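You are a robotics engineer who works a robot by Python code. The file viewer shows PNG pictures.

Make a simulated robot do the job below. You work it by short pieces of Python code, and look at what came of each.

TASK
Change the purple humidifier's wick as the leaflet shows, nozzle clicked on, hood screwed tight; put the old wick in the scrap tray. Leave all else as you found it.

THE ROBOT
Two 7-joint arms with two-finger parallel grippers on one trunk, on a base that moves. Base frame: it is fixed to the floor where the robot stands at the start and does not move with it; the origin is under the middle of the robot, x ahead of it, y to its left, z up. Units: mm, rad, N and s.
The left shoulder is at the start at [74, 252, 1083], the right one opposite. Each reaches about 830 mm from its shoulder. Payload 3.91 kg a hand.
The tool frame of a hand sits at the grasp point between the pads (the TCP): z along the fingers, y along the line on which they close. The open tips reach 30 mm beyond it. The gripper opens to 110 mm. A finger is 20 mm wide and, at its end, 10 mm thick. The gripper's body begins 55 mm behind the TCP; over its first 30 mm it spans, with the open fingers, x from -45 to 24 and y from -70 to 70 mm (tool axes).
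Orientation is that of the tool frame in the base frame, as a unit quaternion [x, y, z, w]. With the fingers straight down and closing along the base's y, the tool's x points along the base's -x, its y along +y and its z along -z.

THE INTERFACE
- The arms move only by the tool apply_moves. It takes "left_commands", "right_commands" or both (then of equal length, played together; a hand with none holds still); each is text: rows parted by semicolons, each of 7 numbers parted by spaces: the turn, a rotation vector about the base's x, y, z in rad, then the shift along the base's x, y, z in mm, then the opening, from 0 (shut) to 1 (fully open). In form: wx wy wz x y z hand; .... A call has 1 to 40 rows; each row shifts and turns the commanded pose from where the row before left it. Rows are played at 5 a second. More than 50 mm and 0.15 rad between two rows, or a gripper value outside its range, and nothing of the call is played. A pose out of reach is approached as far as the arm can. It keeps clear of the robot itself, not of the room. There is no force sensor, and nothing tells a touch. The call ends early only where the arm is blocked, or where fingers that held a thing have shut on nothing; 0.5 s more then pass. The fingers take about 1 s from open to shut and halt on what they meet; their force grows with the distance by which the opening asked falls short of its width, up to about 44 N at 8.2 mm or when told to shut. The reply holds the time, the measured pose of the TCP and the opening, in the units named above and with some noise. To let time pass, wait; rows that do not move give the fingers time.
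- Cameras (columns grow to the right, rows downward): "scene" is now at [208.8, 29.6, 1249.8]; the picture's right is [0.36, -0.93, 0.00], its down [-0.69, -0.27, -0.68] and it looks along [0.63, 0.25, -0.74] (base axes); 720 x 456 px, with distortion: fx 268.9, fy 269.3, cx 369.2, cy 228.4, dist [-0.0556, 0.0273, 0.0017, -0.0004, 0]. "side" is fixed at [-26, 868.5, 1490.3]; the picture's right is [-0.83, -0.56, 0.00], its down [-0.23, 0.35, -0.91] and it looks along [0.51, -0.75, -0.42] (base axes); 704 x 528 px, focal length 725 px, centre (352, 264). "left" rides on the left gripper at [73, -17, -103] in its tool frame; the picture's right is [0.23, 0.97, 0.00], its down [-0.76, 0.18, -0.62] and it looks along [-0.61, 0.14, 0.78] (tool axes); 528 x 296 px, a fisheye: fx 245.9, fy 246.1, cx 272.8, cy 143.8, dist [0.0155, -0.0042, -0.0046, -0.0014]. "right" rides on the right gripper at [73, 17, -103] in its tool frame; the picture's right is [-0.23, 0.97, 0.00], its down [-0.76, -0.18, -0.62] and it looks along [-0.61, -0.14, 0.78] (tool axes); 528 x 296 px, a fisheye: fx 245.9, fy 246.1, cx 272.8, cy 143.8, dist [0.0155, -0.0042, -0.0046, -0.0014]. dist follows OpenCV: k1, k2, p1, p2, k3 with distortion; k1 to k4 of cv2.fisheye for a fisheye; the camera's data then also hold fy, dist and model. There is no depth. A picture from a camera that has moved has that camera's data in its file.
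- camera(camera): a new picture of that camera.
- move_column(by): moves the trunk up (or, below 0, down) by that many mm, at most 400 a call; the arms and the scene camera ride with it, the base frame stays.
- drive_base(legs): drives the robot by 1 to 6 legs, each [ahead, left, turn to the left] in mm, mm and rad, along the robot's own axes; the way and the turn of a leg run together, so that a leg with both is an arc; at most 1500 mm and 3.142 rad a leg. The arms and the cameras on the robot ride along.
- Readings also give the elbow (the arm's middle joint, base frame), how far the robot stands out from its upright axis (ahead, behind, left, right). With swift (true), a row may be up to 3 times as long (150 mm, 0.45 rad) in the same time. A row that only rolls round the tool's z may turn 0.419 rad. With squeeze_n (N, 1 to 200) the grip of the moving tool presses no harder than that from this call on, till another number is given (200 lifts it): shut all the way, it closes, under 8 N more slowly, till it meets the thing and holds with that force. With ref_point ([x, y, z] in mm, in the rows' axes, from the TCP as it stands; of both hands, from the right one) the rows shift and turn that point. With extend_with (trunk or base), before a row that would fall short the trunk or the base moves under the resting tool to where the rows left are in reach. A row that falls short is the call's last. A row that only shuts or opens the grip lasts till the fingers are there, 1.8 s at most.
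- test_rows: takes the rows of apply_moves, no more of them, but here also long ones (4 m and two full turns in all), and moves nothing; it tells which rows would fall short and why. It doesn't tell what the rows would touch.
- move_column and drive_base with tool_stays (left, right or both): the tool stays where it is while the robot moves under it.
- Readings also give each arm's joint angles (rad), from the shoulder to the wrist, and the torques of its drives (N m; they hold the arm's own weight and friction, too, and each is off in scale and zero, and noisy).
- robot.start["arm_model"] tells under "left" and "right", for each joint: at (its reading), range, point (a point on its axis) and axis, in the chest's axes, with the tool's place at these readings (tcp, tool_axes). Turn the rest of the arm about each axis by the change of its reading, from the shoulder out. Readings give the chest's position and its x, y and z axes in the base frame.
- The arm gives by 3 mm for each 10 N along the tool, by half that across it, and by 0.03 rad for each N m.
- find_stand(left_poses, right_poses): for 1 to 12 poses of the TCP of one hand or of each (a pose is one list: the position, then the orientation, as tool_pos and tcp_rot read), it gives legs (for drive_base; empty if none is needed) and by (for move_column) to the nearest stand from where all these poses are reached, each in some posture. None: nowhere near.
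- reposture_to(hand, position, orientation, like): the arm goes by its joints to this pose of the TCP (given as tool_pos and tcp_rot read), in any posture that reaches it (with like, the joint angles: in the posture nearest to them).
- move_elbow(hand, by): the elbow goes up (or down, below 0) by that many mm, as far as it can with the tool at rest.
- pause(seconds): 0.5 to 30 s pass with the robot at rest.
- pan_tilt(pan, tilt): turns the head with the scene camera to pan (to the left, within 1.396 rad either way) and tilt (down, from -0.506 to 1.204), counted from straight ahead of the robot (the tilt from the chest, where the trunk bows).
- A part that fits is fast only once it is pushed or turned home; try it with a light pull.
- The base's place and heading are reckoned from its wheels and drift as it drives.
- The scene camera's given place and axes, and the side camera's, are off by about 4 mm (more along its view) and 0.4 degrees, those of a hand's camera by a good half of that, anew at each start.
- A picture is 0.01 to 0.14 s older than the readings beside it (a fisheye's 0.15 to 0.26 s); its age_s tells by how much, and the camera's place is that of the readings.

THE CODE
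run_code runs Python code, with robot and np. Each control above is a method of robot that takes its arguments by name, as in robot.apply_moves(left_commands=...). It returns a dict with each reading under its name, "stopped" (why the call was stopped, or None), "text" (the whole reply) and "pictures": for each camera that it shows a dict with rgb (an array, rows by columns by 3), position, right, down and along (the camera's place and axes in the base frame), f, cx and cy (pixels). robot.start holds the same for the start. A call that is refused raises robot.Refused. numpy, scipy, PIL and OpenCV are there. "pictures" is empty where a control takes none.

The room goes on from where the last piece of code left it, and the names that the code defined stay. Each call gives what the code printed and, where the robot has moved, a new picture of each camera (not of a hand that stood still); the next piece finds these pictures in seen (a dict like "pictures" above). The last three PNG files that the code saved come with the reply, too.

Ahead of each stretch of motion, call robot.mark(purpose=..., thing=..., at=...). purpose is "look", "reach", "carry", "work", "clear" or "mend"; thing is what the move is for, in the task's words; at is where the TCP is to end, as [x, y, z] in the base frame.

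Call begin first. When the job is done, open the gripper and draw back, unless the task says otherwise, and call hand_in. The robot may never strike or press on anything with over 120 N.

Request:
begin()

```text
The code runs in /workdir/runs/start0.
time_s: 0.0
left_tool_pos: [371.3, 219.9, 1148.8]
left_tcp_rot: [0.0, 1.0, 0.0, -0.001]
left_opening: 109.7
left_joint angles: [0.225, 2.414, 0.878, 2.011, -0.698, 1.529, -2.208]
left_joint torques: [12.38, 3.94, 3.86, -5.22, -0.04, -0.01, -0.05]
left_elbow: [176.5, 455.8, 1325.5]
right_tool_pos: [427.0, -57.2, 1144.7]
right_tcp_rot: [0.001, 1.0, 0.0, 0.0]
right_opening: 110.0
right_joint angles: [2.447, 0.326, -1.21, 1.667, -1.175, 1.983, -1.656]
right_joint torques: [17.53, 0.46, 8.67, -0.66, -0.21, 0.02, -0.16]
right_elbow: [374.9, -333.2, 1202.3]
trunk travel left (down, up): [-347.0, 167.0]
robot x, y, heading: [2.1, -0.1, -0.003]
stands out: [478.0, 307.0, 533.0, 402.0]
chest position: [56.6, 0.6, 1092.1]
chest axes: [[0.858, 0.0, -0.5137], [0.0, 1.0, 0.0], [0.5137, 0.0, 0.858]]
head pan, tilt: [0.37, 0.826]
at 0 s; pictures: scene, right, left, side
```

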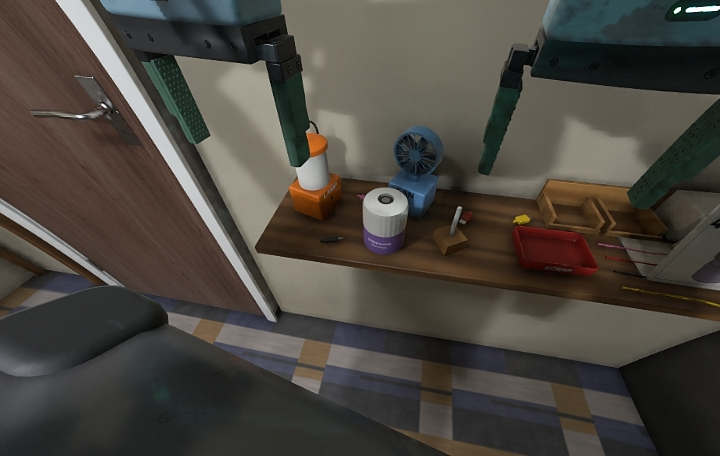

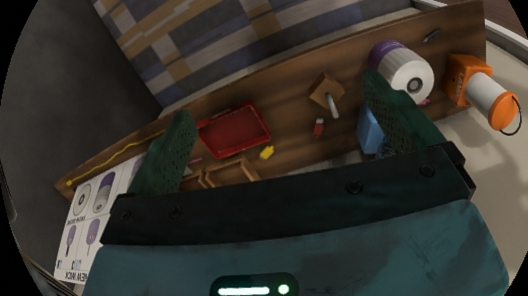

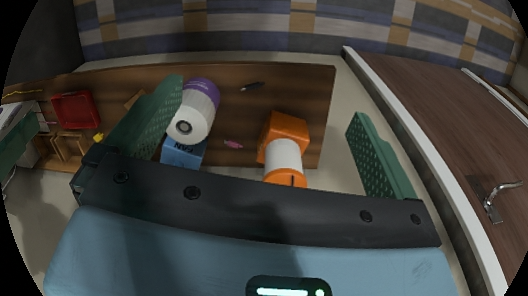

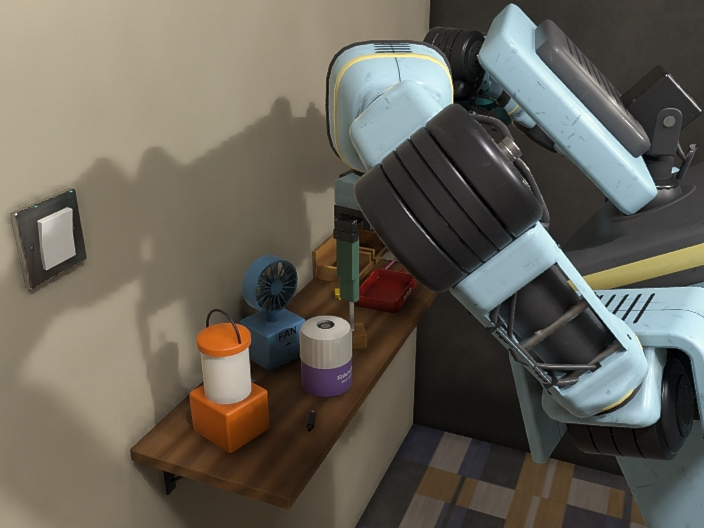

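```python
import os, json
from PIL import Image
print(robot.start.keys())
print(robot.start['text'])
print(robot.start['arm_model'])
for k,p in robot.start['pictures'].items():
    print(k,{a:b for a,b in p.items() if a!='rgb'})
def up(p,box=None,s=3,name='a.png'):
    im=Image.fromarray(np.asarray(p['rgb']).astype(np.uint8))
    if box: im=im.crop(box)
    im=im.resize((int(im.width*s),int(im.height*s)),Image.LANCZOS); im.save(name); return im
P0=robot.start['pictures']
up(P0['right'],(40,160,160,296),7).rotate(180).save('a.png')
up(P0['scene'],(330,110,520,280),6,'b.png')
up(P0['side'],(260,260,420,420),6,'c.png')
```

```text
dict_keys(['stopped', 'text', 'time_s', 'left_tool_pos', 'left_tcp_rot', 'left_opening', 'left_joint angles', 'left_joint torques', 'left_elbow', 'right_tool_pos', 'right_tcp_rot', 'right_opening', 'right_joint angles', 'right_joint torques', 'right_elbow', 'trunk travel left (down, up)', 'robot x, y, heading', 'stands out', 'chest position', 'chest axes', 'head pan, tilt', 'pictures', 'arm_model'])
time_s: 0.0
left_tool_pos: [371.3, 219.9, 1148.8]
left_tcp_rot: [0.0, 1.0, 0.0, -0.001]
left_opening: 109.7
left_joint angles: [0.225, 2.414, 0.878, 2.011, -0.698, 1.529, -2.208]
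left_joint torques: [12.38, 3.94, 3.86, -5.22, -0.04, -0.01, -0.05]
left_elbow: [176.5, 455.8, 1325.5]
right_tool_pos: [427.0, -57.2, 1144.7]
right_tcp_rot: [0.001, 1.0, 0.0, 0.0]
right_opening: 110.0
right_joint angles: [2.447, 0.326, -1.21, 1.667, -1.175, 1.983, -1.656]
right_joint torques: [17.53, 0.46, 8.67, -0.66, -0.21, 0.02, -0.16]
right_elbow: [374.9, -333.2, 1202.3]
trunk travel left (down, up): [-347.0, 167.0]
robot x, y, heading: [2.1, -0.1, -0.003]
stands out: [478.0, 307.0, 533.0, 402.0]
chest position: [56.6, 0.6, 1092.1]
chest axes: [[0.858, 0.0, -0.5137], [0.0, 1.0, 0.0], [0.5137, 0.0, 0.858]]
head pan, tilt: [0.37, 0.826]
{'left': {'at': [0.22445, 2.41431, 0.87877, 2.01079, -0.69778, 1.52943, -2.20697], 'range': [[-1.15192, 2.96706], [-0.40143, 2.56563], [-2.56563, 2.56563], [0.03491, 2.51327], [-2.86234, 2.86234], [-2.00713, 2.00713], [-3.00197, 3.00197]], 'point': [[20.0, 182.0, 0.0], [20.0, 252.0, 0.0], [3.4, 318.4, 72.7], [-20.1, 456.0, 261.6], [34.0, 387.7, 316.1], [144.9, 219.8, 372.5], [173.1, 219.8, 325.3]], 'axis': [[0.0, -1.0, 0.0], [0.9749, 0.0, 0.2226], [0.1663, -0.6648, -0.7283], [0.8451, 0.4767, -0.2422], [-0.5306, 0.8035, -0.2698], [0.69, 0.5943, 0.4132], [-0.5139, 0.0002, 0.8579]], 'slides': [False, False, False, False, False, False, False], 'tcp': [242.5, 219.8, 209.5], 'tool_axes': [[-0.8579, -0.0002, -0.5139], [-0.0001, 1.0, -0.0003], [0.5139, -0.0002, -0.8579]]}, 'right': {'at': [2.44695, 0.32673, -1.20916, 1.66731, -1.17513, 1.98252, -1.65684], 'range': [[-1.15192, 2.96706], [-0.40143, 2.56563], [-2.56563, 2.56563], [0.03491, 2.51327], [-2.86234, 2.86234], [-2.00713, 2.00713], [-3.00197, 3.00197]], 'point': [[20.0, -182.0, 0.0], [20.0, -252.0, 0.0], [80.5, -284.0, 72.6], [219.4, -332.3, 255.9], [223.7, -249.6, 316.8], [194.9, -58.9,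 397.2], [223.2, -58.9, 350.0]], 'axis': [[0.0, -1.0, 0.0], [0.7683, 0.0, -0.6401], [0.6062, -0.321, 0.7277], [-0.7913, -0.335, 0.5114], [-0.1376, 0.9126, 0.3849], [-0.8547, 0.0869, -0.5118], [0.5138, 0.0009, -0.8579]], 'slides': [False, False, False, False, False, False, False], 'tcp': [292.6, -58.8, 234.2], 'tool_axes': [[-0.8579, 0.001, -0.5138], [0.0004, 1.0, 0.0012], [0.5138, 0.0009, -0.8579]]}}
scene {'position': array([ 208.8,   29.6, 1249.8]), 'right': array([ 0.3618, -0.9323,  0.    ]), 'down': array([-0.6855, -0.266 , -0.6777]), 'along': array([ 0.6318,  0.2452, -0.7353]), 'f': 268.9, 'cx': 369.2, 'cy': 228.4, 'fy': 269.3, 'dist': array([-0.0556,  0.0273,  0.0017, -0.0004,  0.    ]), 'model': 'radial', 'age_s': 0.029}
right {'position': array([ 354.3,  -42. , 1247.8]), 'right': array([2.283e-01, 9.736e-01, 6.000e-04]), 'down': array([ 0.7614, -0.1789,  0.6231]), 'along': array([ 0.6067, -0.1418, -0.7821]), 'f': 245.9, 'cx': 272.8, 'cy': 143.8, 'fy': 246.1, 'dist': array([ 0.0155, -0.0042, -0.0046, -0.0014]), 'model': 'fisheye', 'age_s': 0.246}
left {'position': array([ 298.8,  202.1, 1249. ]), 'right': array([-0.2279,  0.9737,  0.0012]), 'down': array([0.7612, 0.1774, 0.6239]), 'along': array([ 0.6072,  0.1431, -0.7815]), 'f': 245.9, 'cx': 272.8, 'cy': 143.8, 'fy': 246.1, 'dist': array([ 0.0155, -0.0042, -0.0046, -0.0014]), 'model': 'fisheye', 'age_s': 0.238}
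side {'position': array([ -26. ,  868.5, 1490.3]), 'right': array([-0.8295, -0.5585,  0.    ]), 'down': array([-0.2348,  0.3488, -0.9073]), 'along': array([ 0.5067, -0.7526, -0.4205]), 'f': 725.3, 'cx': 352.0, 'cy': 264.0, 'age_s': 0.101}
at 0 s; pictures: a.png, b.png, c.png
```

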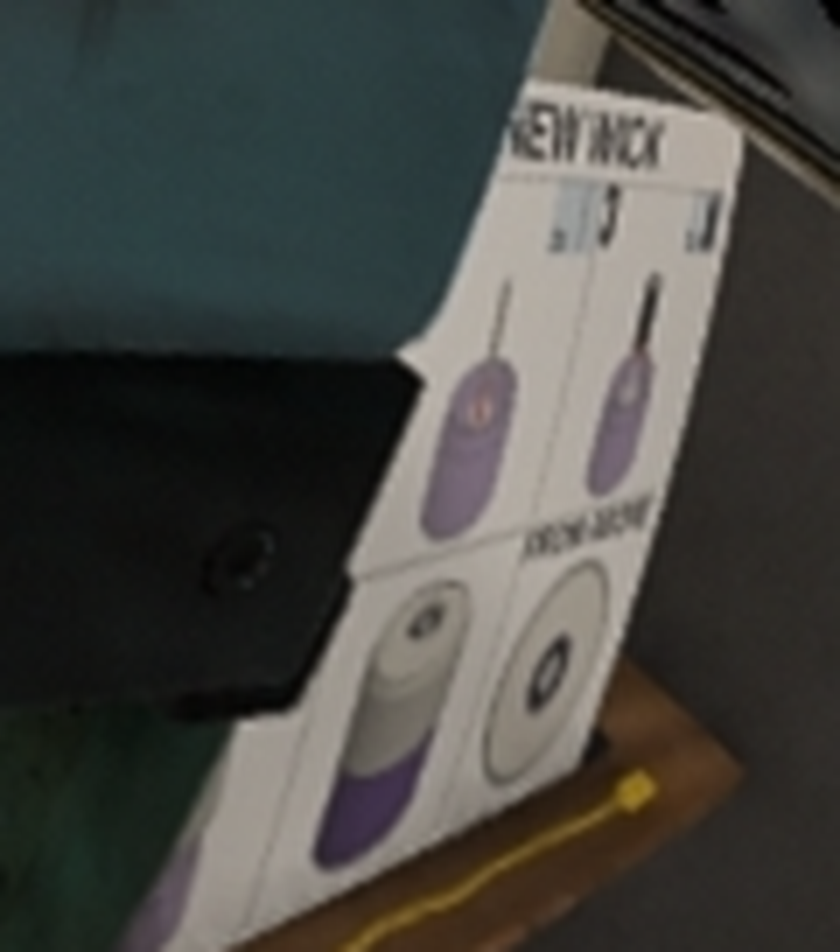

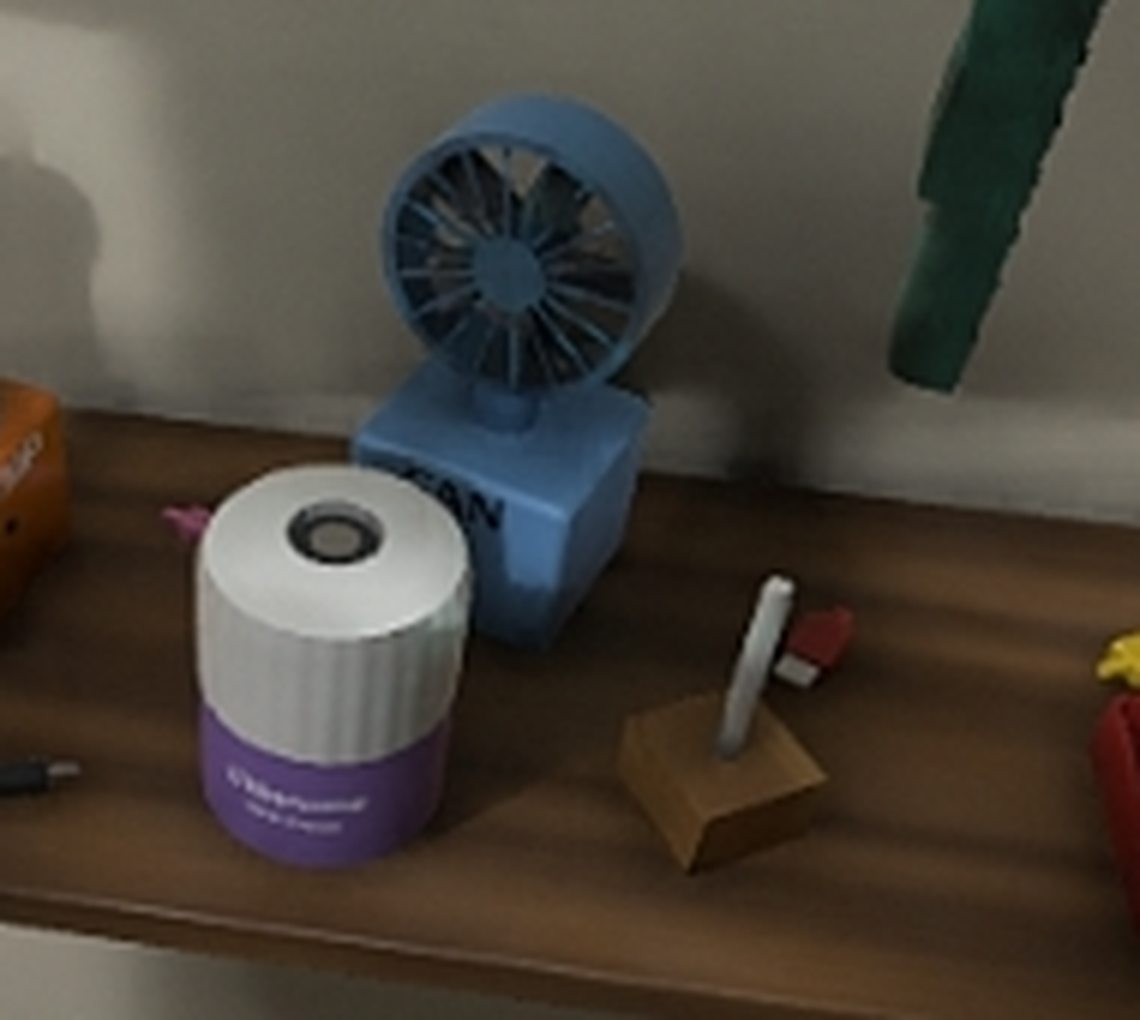

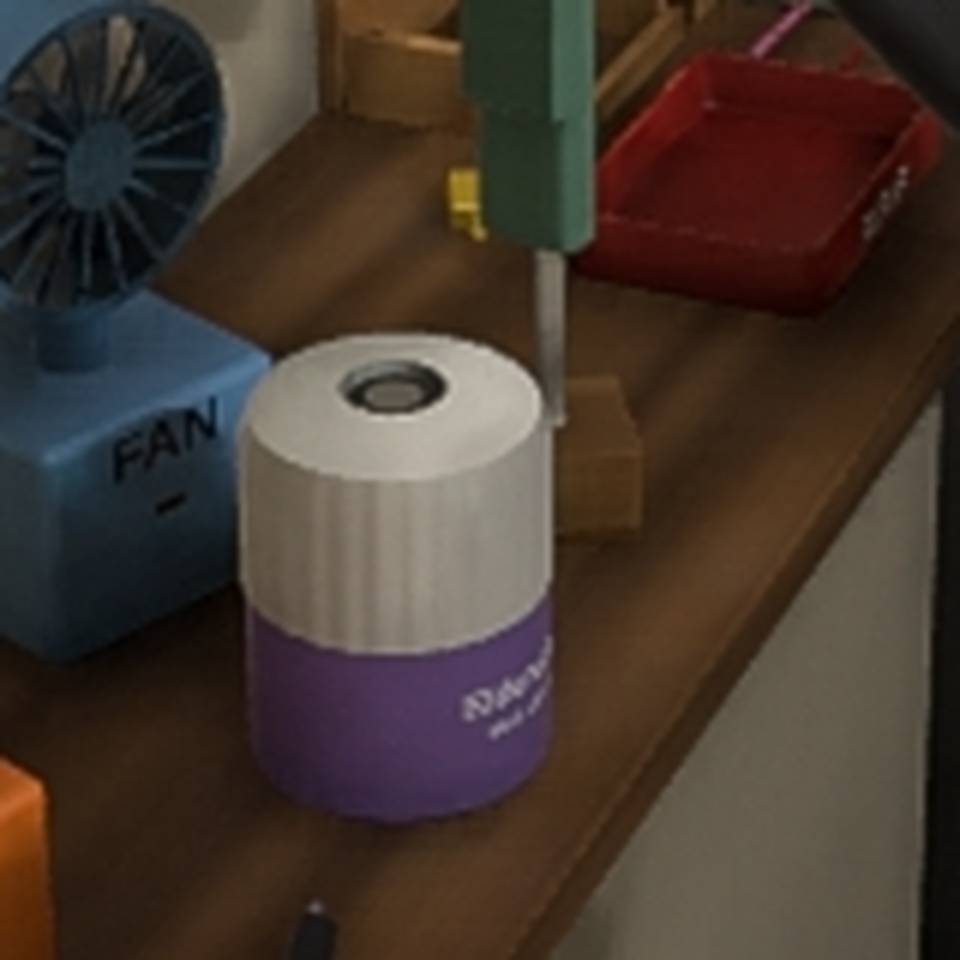

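```python
import cv2
from scipy.spatial.transform import Rotation as Rot
def Kof(p): return np.array([[p['f'],0,p['cx']],[0,p.get('fy',p['f']),p['cy']],[0,0,1.]])
def Rof(p): return np.array([p['right'],p['down'],p['along']],float).T
def ray(p,u,v):
    pt=np.array([[[u,v]]],float); K=Kof(p); m=p.get('model')
    if m=='fisheye': x=cv2.fisheye.undistortPoints(pt,K,np.array(p['dist'],float))[0,0]
    elif 'dist' in p: x=cv2.undistortPointsIter(pt,K,np.array(p['dist'],float),None,None,(3,100,1e-9))[0,0]
    else: x=np.array([(u-p['cx'])/p['f'],(v-p['cy'])/p['f']])
    d=Rof(p)@np.array([x[0],x[1],1.]); return np.array(p['position'],float),d/np.linalg.norm(d)
def proj(p,X):
    X=np.atleast_2d(np.array(X,float)); c=(X-np.array(p['position']))@Rof(p); K=Kof(p); m=p.get('model')
    if m=='fisheye': r=cv2.fisheye.projectPoints(c[None],np.zeros(3),np.zeros(3),K,np.array(p['dist'],float))[0][0]
    else: r=cv2.projectPoints(c,np.zeros(3),np.zeros(3),K,np.array(p.get('dist',np.zeros(5)),float))[0][:,0]
    return r
def onz(p,u,v,z):
    o,d=ray(p,u,v); return o+d*(z-o[2])/d[2]
def tri(*obs):
    A=np.zeros((3,3));b=np.zeros(3);rs=[ray(*o) for o in obs]
    for o,d in rs:
        M=np.eye(3)-np.outer(d,d);A+=M;b+=M@o
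    X=np.linalg.solve(A,b); return X.round(1),[round(float(np.linalg.norm(np.cross(X-o,d))),1) for o,d in rs]
print('nozzle',tri((P0['scene'],330+337/6,110+536/6),(P0['side'],260+393/6,260+390/6)))
print(tri((P0['scene'],330+337/6,110+536/6),(P0['side'],260+393/6,260+390/6),(P0['left'],183.5,127),(P0['right'],414.5,85.5)))
print('shelf corner',tri((P0['scene'],256,247),(P0['side'],291,497),(P0['left'],335.5,65.5)))
robot.mark(purpose='look',thing='leaflet',at=[427,-57,1145])
r=robot.pan_tilt(pan=-0.6,tilt=0.75)
print(r['text'])
S1=r['pictures']['scene']
up(S1,None,2,'a.png')
```

```text
nozzle (array([523.3, 122.5, 963.4]), [0.5, 0.5])
(array([520.7, 121.8, 964. ]), [1.8, 2.3, 2.6, 1.9])
shelf corner (array([418.7, 339.9, 858. ]), [5.0, 1.3, 5.4])
time_s: 1.6
left_tool_pos: [371.3, 219.9, 1148.8]
left_tcp_rot: [0.0, 1.0, 0.0, -0.001]
left_opening: 109.7
left_joint angles: [0.225, 2.414, 0.88, 2.011, -0.698, 1.529, -2.208]
left_joint torques: [12.33, 4.0, 3.74, -5.31, -0.07, 0.0, -0.05]
left_elbow: [176.5, 455.8, 1325.5]
right_tool_pos: [427.0, -57.1, 1144.7]
right_tcp_rot: [0.001, 1.0, 0.0, 0.0]
right_opening: 110.0
right_joint angles: [2.447, 0.326, -1.21, 1.667, -1.175, 1.983, -1.656]
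right_joint torques: [17.03, 0.75, 8.73, -0.64, -0.15, 0.03, -0.21]
right_elbow: [374.9, -333.2, 1202.3]
trunk travel left (down, up): [-347.0, 167.0]
robot x, y, heading: [2.1, -0.1, -0.003]
stands out: [478.0, 307.0, 533.0, 402.0]
chest position: [56.6, 0.6, 1092.1]
chest axes: [[0.858, 0.0, -0.5137], [0.0, 1.0, 0.0], [0.5137, 0.0, 0.858]]
head pan, tilt: [-0.6, 0.75]
Traceback (most recent call last):
  File "code2", line 30, in <module>
    S1=r['pictures']['scene']
       ~~~~~~~~~~~~~^^^^^^^^^
KeyError: 'scene'
at 2 s; pictures: scene, side
```

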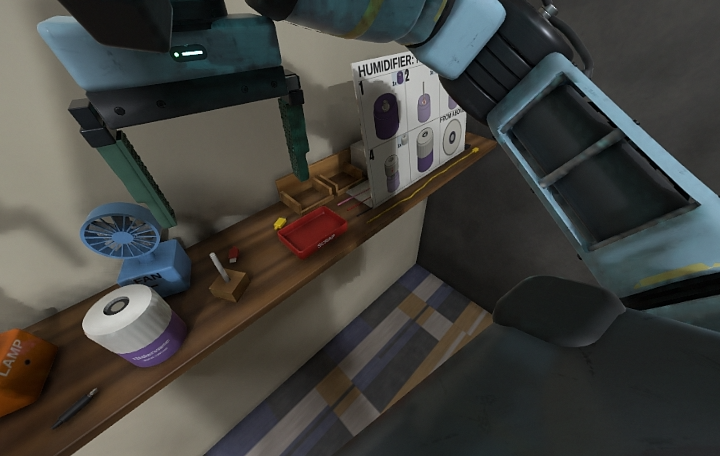

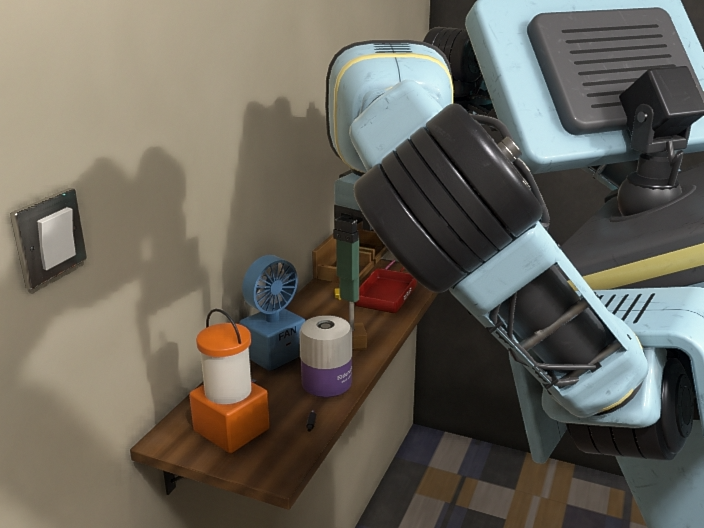

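```python
def cam(name,n=1):
    ps=[robot.camera(camera=name)['pictures'][name] for i in range(n)]
    p=dict(ps[-1]); p['rgb']=np.mean([np.asarray(q['rgb'],float) for q in ps],0).round().astype(np.uint8); return p
S1=cam('scene',6)
print({a:b for a,b in S1.items() if a!='rgb'})
up(S1,(340,40,490,220),7,'a.png')
def rect(p,quad,W,H,name):
    M=cv2.getPerspectiveTransform(np.float32(quad),np.float32([[0,0],[W,0],[W,H],[0,H]]))
    Image.fromarray(cv2.warpPerspective(p['rgb'],M,(W,H),flags=cv2.INTER_LANCZOS4)).save(name)
R0=cam('right',6)
up(R0,(40,140,180,296),7).rotate(180).save('b.png')
```

```text
{'position': array([ 203. ,  -48.1, 1256.2]), 'right': array([-0.5649, -0.8252,  0.    ]), 'down': array([-0.563 ,  0.3854, -0.7311]), 'along': array([ 0.6033, -0.413 , -0.6822]), 'f': 268.9, 'cx': 369.2, 'cy': 228.4, 'fy': 269.3, 'dist': array([-0.0556,  0.0273,  0.0017, -0.0004,  0.    ]), 'model': 'radial', 'age_s': 0.038}
at 2 s; pictures: a.png, b.png
```

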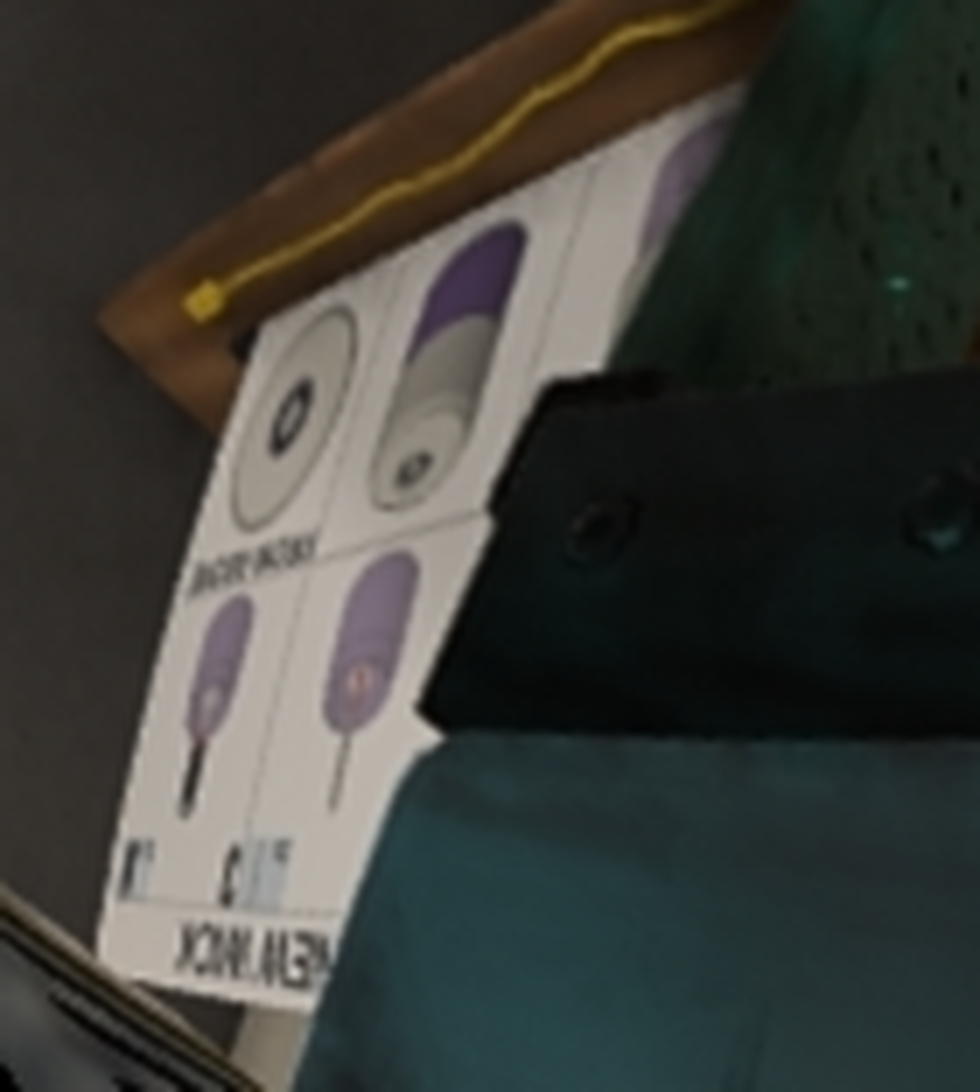

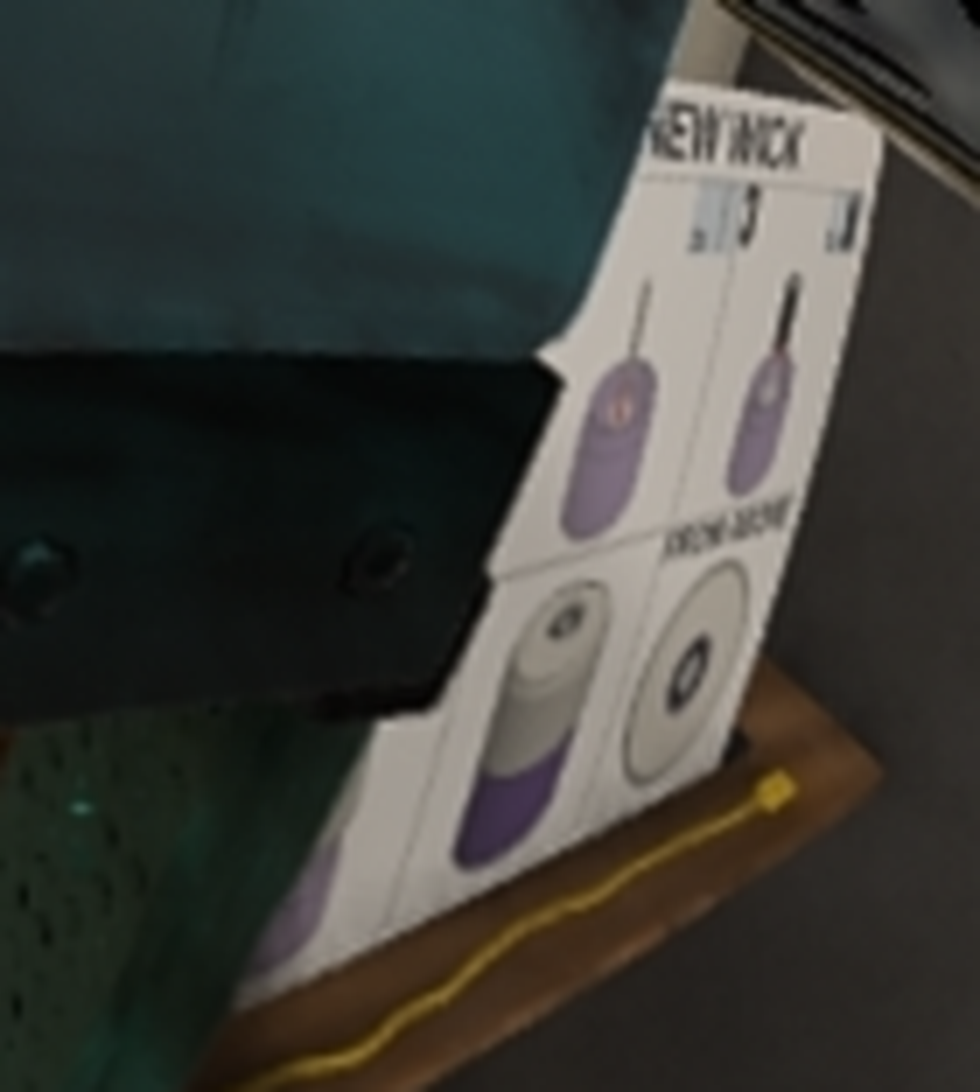

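```python
def up(p,box=None,s=3,name=None):
    im=Image.fromarray(np.asarray(p['rgb']).astype(np.uint8))
    if box: im=im.crop(box)
    im=im.resize((int(im.width*s),int(im.height*s)),Image.LANCZOS)
    if name: im.save(name)
    return im
up(S1,(340,40,480,220),7,'a.png')
```

```text
at 2 s; pictures: a.png
```

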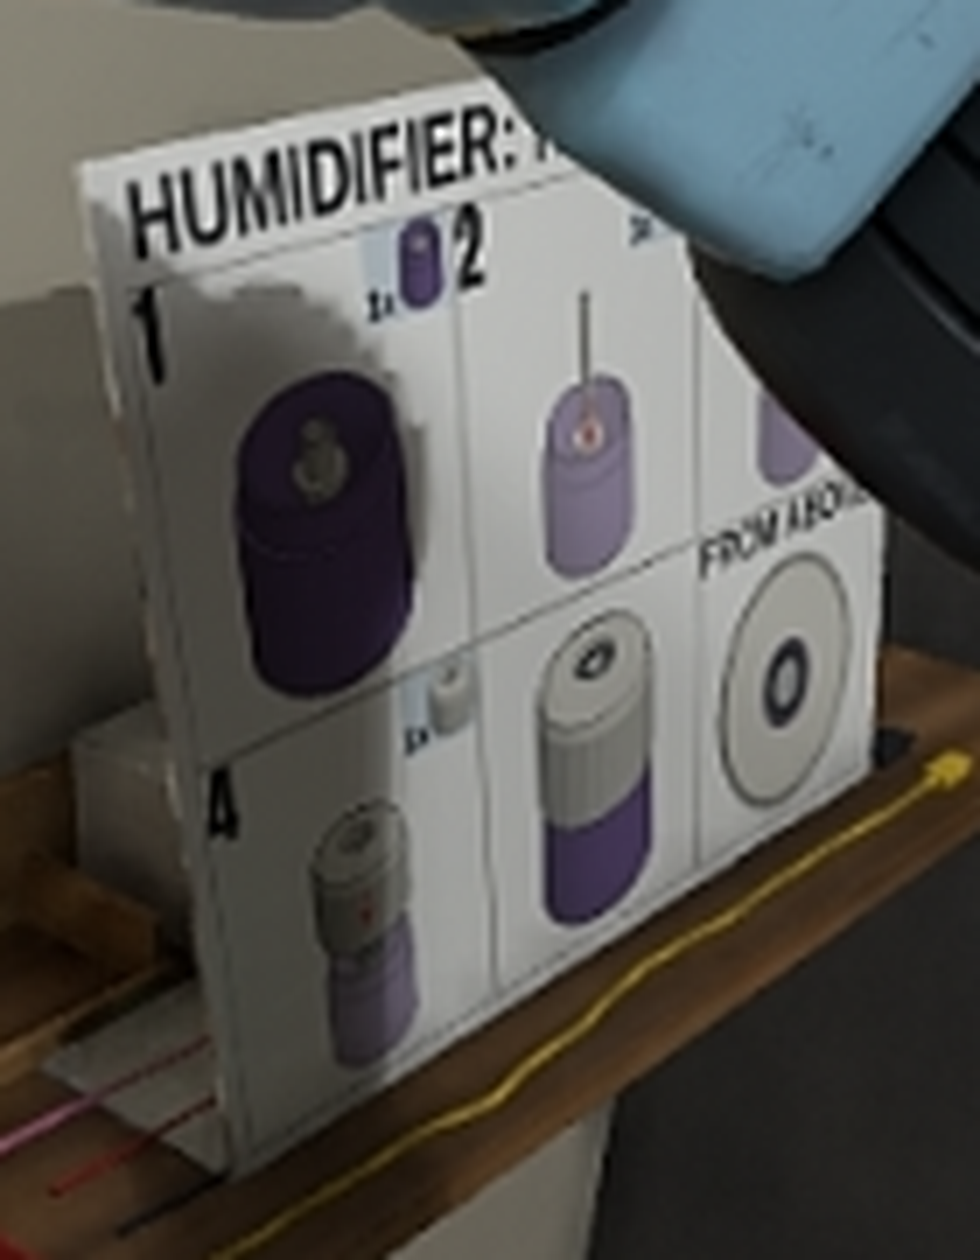

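```python
from PIL import ImageDraw
def grid(p,box,s,name,step=10,pts=None,curves=None):
    im=up(p,box,s); d=ImageDraw.Draw(im)
    for u in range((box[0]//step+1)*step,box[2],step):
        x=(u+.5-box[0])*s; d.line([(x,0),(x,8)],fill='yellow'); d.text((x-8,10),str(u),fill='yellow')
        for v in range((box[1]//step+1)*step,box[3],step):
            y=(v+.5-box[1])*s; d.point([(x,y),(x+1,y),(x,y+1),(x+1,y+1)],fill='cyan')
    for v in range((box[1]//step+1)*step,box[3],step):
        y=(v+.5-box[1])*s; d.line([(0,y),(8,y)],fill='yellow'); d.text((10,y-5),str(v),fill='yellow')
    if pts is not None:
        for u,v in proj(p,pts):
            x=(u+.5-box[0])*s;y=(v+.5-box[1])*s; d.line([(x-5,y),(x+5,y)],fill='red');d.line([(x,y-5),(x,y+5)],fill='red')
    for c in curves or []:
        q=(proj(p,c)+.5-np.array(box[:2]))*s
        for x,y in q: d.ellipse([x-.8,y-.8,x+.8,y+.8],fill='lime')
    if name: im.save(name)
    return im
D0=cam('side',6); L0=cam('left',6)
grid(S1,(60,230,260,390),6,'a.png')
grid(D0,(285,290,385,410),9,'b.png')
grid(P0['scene'],(350,175,480,265),9,'c.png')
```

```text
at 2 s; pictures: a.png, b.png, c.png
```

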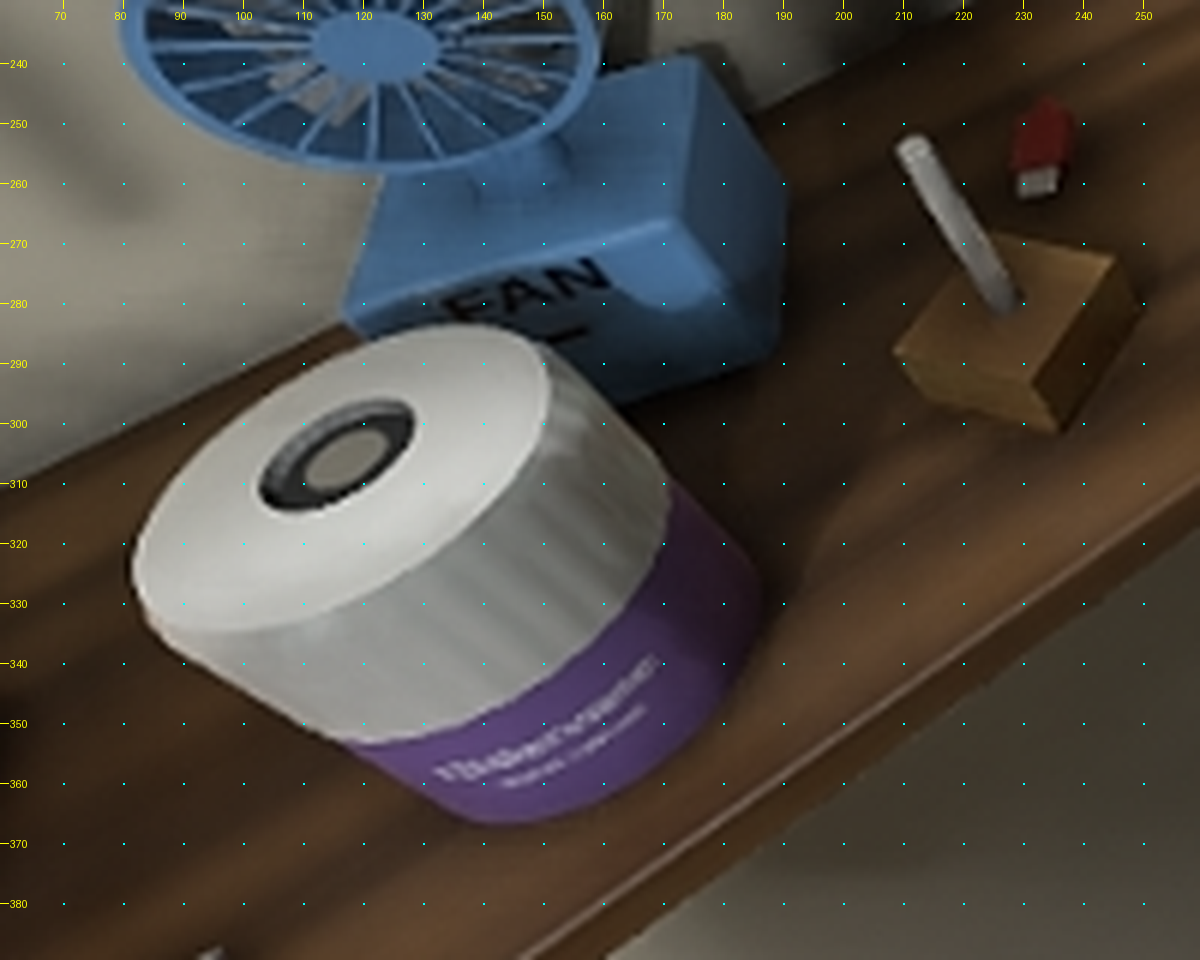

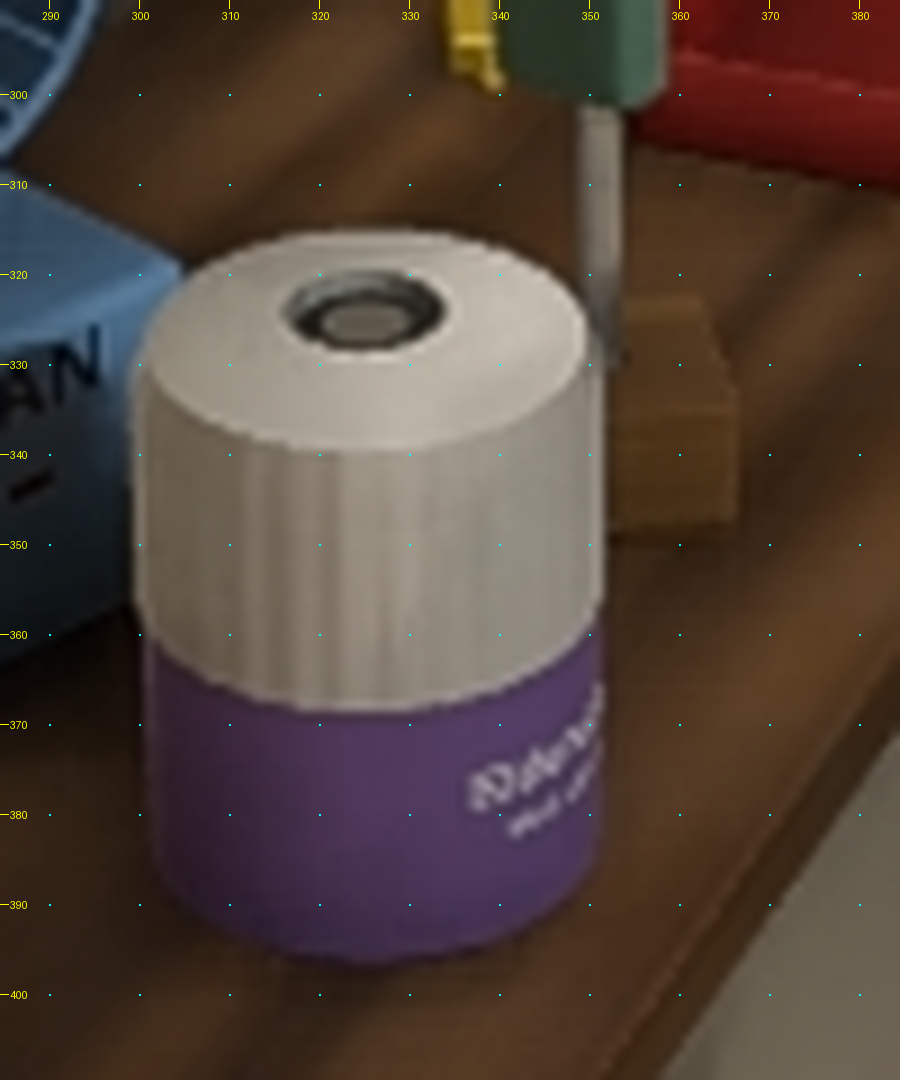

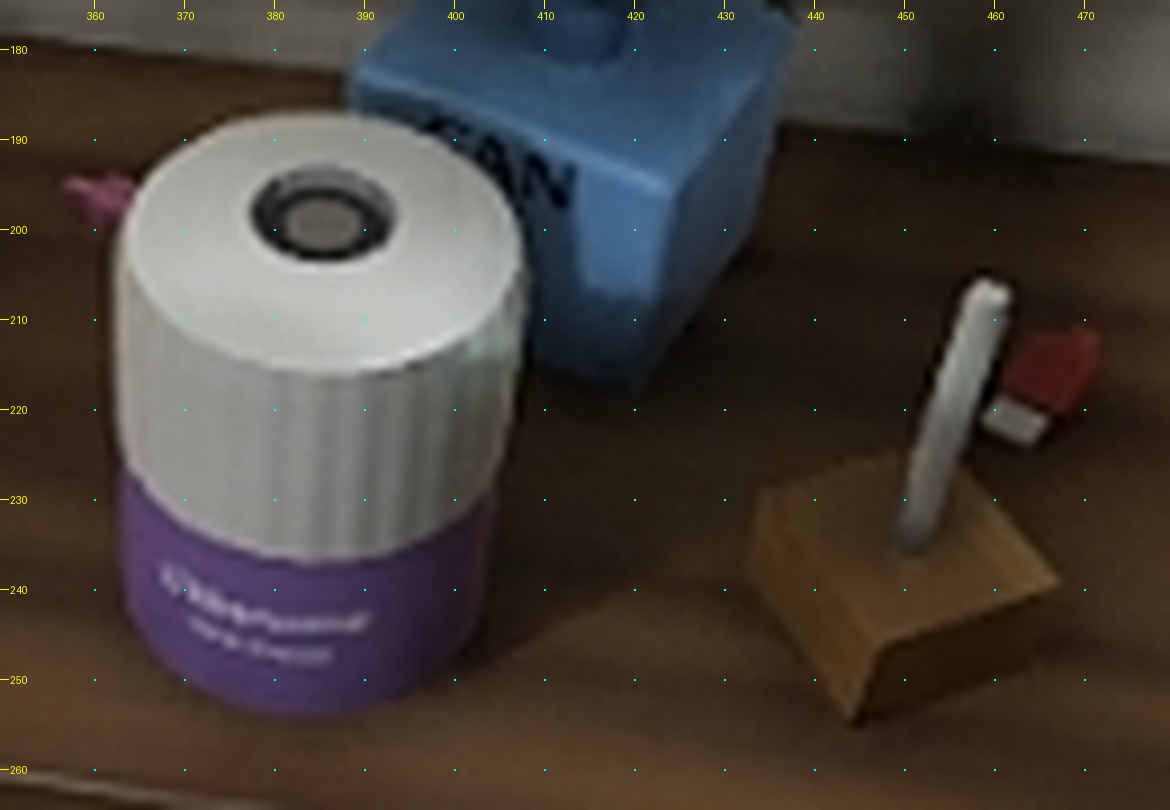

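```python
S0=P0['scene']
grid(R0,(295,30,445,145),8,'a.png')
grid(L0,(155,65,345,195),6,'b.png')
grid(R0,(180,95,300,190),8,'c.png')
```

```text
at 2 s; pictures: a.png, b.png, c.png
```

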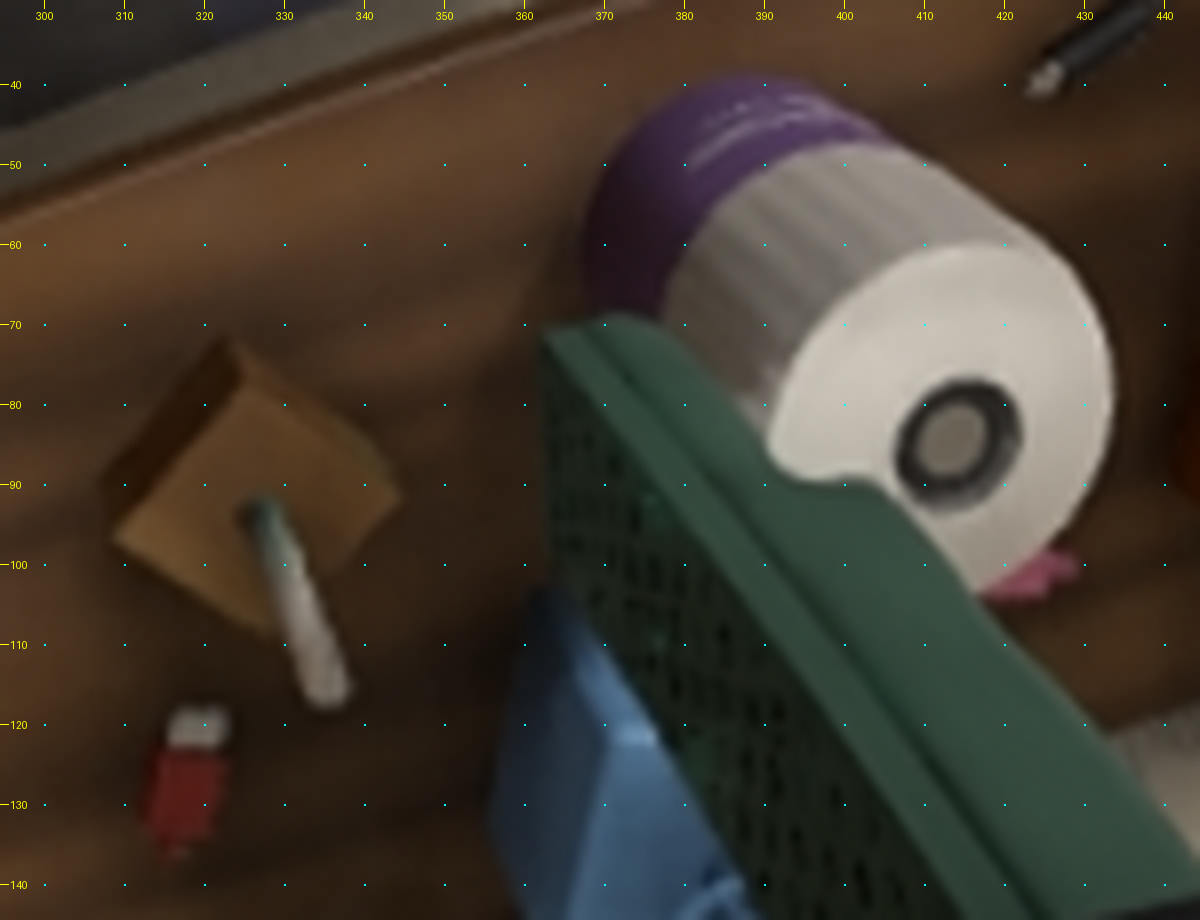

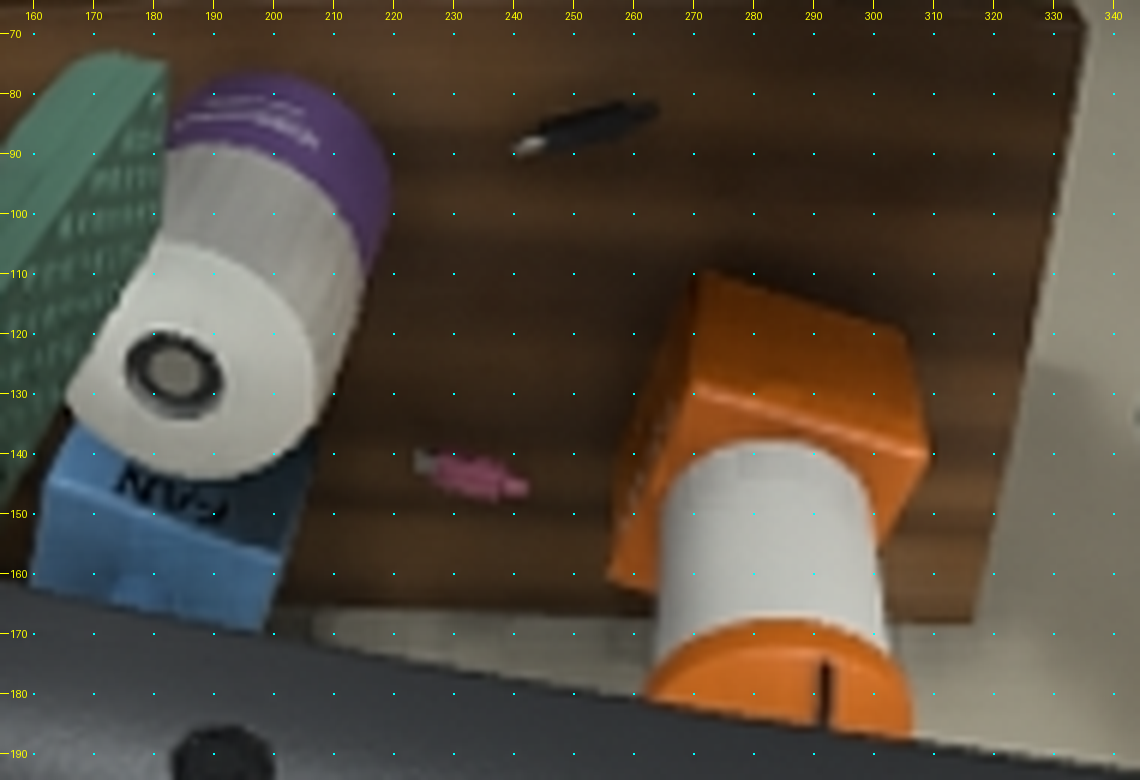

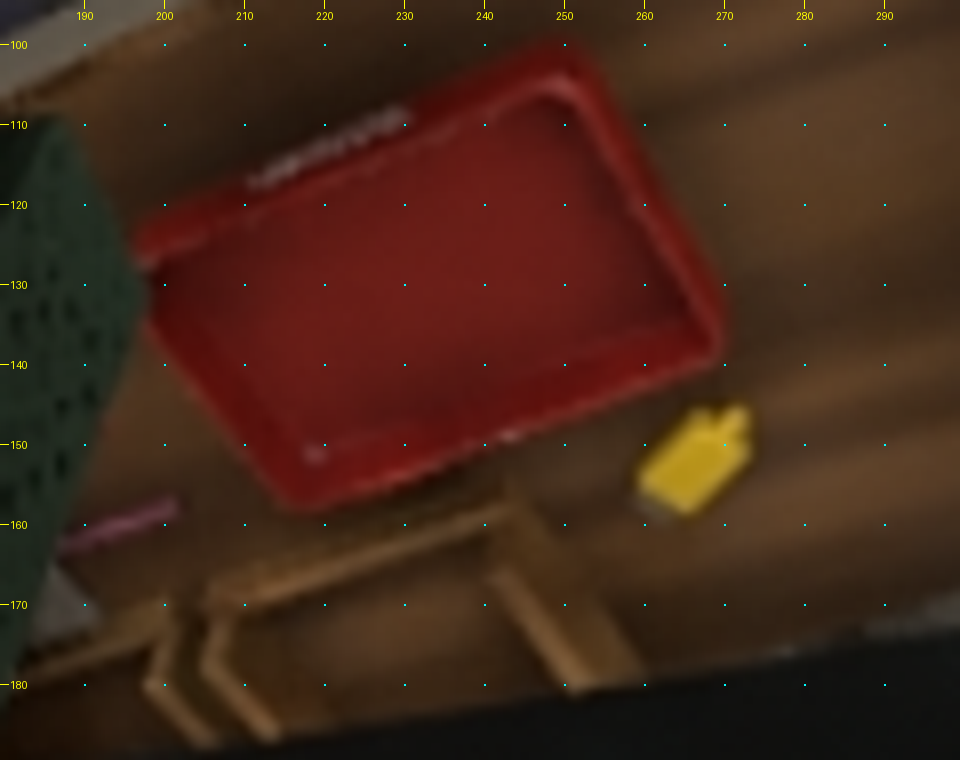

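```python
from scipy.optimize import least_squares
S0['cam']='scene';S1['cam']='scene';D0['cam']='side';R0['cam']='right';L0['cam']='left'
OBS={
'noz':[(S0,385.5,199.2),(S1,117.5,306.2),(D0,325,325.3),(R0,413.2,84.3),(L0,183.3,125.8)],
'wtop':[(S0,459.3,207.2),(S1,211.8,254),(R0,335.3,115.3)],
'wbase':[(S0,450.7,234.7),(S1,226.7,279.7),(R0,326.5,93.8),(D0,351.7,329)],
'b1':[(S0,447.7,246.3),(S1,231,292.2),(R0,325.3,77.3),(D0,366.2,334)],
'b1b':[(S0,444.5,255),(S1,235.7,301.3),(R0,323,71.5),(D0,366,347.3)],
'b2':[(S0,467.3,239),(S1,245.3,272.5),(R0,308.5,96.5),(D0,362,322.5)],
'b3':[(S0,434,229.5),(S1,208.3,287.8),(R0,344.8,91.3)],
'pen':[(S0,342.5,238),(S1,96,387.7),(R0,423,41.2),(L0,239.8,89.7),(D0,312.3,410)],
'fanc':[(S0,423.7,195),(S1,171,266),(D0,304.5,319.5),(L0,163,145)],
}
CAMS=['scene','side','left','right']
CAL={c:np.zeros(6) for c in CAMS}
def corr(p,e=None):
    e=CAL[p['cam']] if e is None else e
    R=Rof(p); U,_,Vt=np.linalg.svd(R);R=U@Vt
    q=dict(p); q['position']=np.array(p['position'])+R@e[:3]; R2=R@Rot.from_rotvec(e[3:]).as_matrix()
    q['right'],q['down'],q['along']=R2.T; return q
def BA(OBS,extra=None):
    names=list(OBS); x0=np.concatenate([np.zeros(24)]+[tri(*OBS[n])[0] for n in names])
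    def f(x):
        E={c:x[6*i:6*i+6] for i,c in enumerate(CAMS)}; res=[]
        for c in CAMS:
            k=1 if c in('scene','side') else .55
            res+=list(E[c][:3]/(np.array([2.3,2.3,4])*k))+list(E[c][3:]/(0.004*k))
        for j,n in enumerate(names):
            X=x[24+3*j:27+3*j]
            for p,u,v in OBS[n]: res+=list((proj(corr(p,E[p['cam']]),X)[0]-[u,v])/0.5)
        if extra: res+=list(extra(E,{n:x[24+3*j:27+3*j] for j,n in enumerate(names)}))
        return np.array(res)
    s=least_squares(f,x0,loss='soft_l1',x_scale='jac')
    for i,c in enumerate(CAMS): CAL[c]=s.x[6*i:6*i+6]; print(c,CAL[c].round(4))
    PT={n:s.x[24+3*j:27+3*j] for j,n in enumerate(names)}
    for n in names: print(n,PT[n].round(1),[round(float(np.linalg.norm(proj(corr(p),PT[n])[0]-[u,v])),1) for p,u,v in OBS[n]])
    return PT
PT=BA(OBS)
def circ(c,r,z,n=90): 
    a=np.linspace(0,2*np.pi,n,endpoint=False); return np.c_[c[0]+r*np.cos(a),c[1]+r*np.sin(a),np.full(n,z)]
c=PT['noz']; zs=PT['b1b'][2]
cs=[circ(c,38,zs),circ(c,39,zs+50),circ(c,37,zs+101),circ(c,12.5,c[2]+3)]
grid(corr(S1),(60,270,200,380),7,'a.png',curves=cs)
grid(corr(D0),(285,290,385,410),8,'b.png',curves=cs)
grid(corr(S0),(350,175,430,265),9,'c.png',curves=cs)
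```

```text
scene [ 8.7300e-01  4.6979e+00 -9.1012e+00 -1.5000e-03  9.0000e-04  1.6000e-03]
side [ 1.9172e+00  1.4400e-01 -1.1370e-01  5.0000e-04  3.4000e-03 -1.3000e-03]
left [ 8.962e-01 -1.108e-01 -8.314e-01  4.000e-04  7.000e-04  5.000e-04]
right [-5.820e-02  5.433e-01  9.623e-01 -5.000e-04 -2.000e-04  7.000e-04]
noz [518.3 119.7 962.7] [0.4, 0.3, 0.5, 0.1, 0.4]
wtop [552.9   3.2 954.1] [0.4, 0.3, 0.1]
wbase [550.3   2.9 890.9] [0.4, 0.4, 0.3, 0.1]
b1 [520.8   3.7 891.2] [0.3, 0.1, 0.2, 0.2]
b1b [520.5   4.5 866.4] [0.5, 0.2, 0.2, 0.2]
b2 [550.  -27.3 889.4] [0.6, 0.1, 0.2, 0.3]
b3 [553.1  33.6 888.9] [0.1, 0.2, 0.1]
pen [490.7 191.7 867.7] [0.4, 0.3, 0.3, 0.7, 0.2]
fanc [597.4  68.8 924.8] [0.3, 0.3, 0.5, 0.4]
at 2 s; pictures: a.png, b.png, c.png
```

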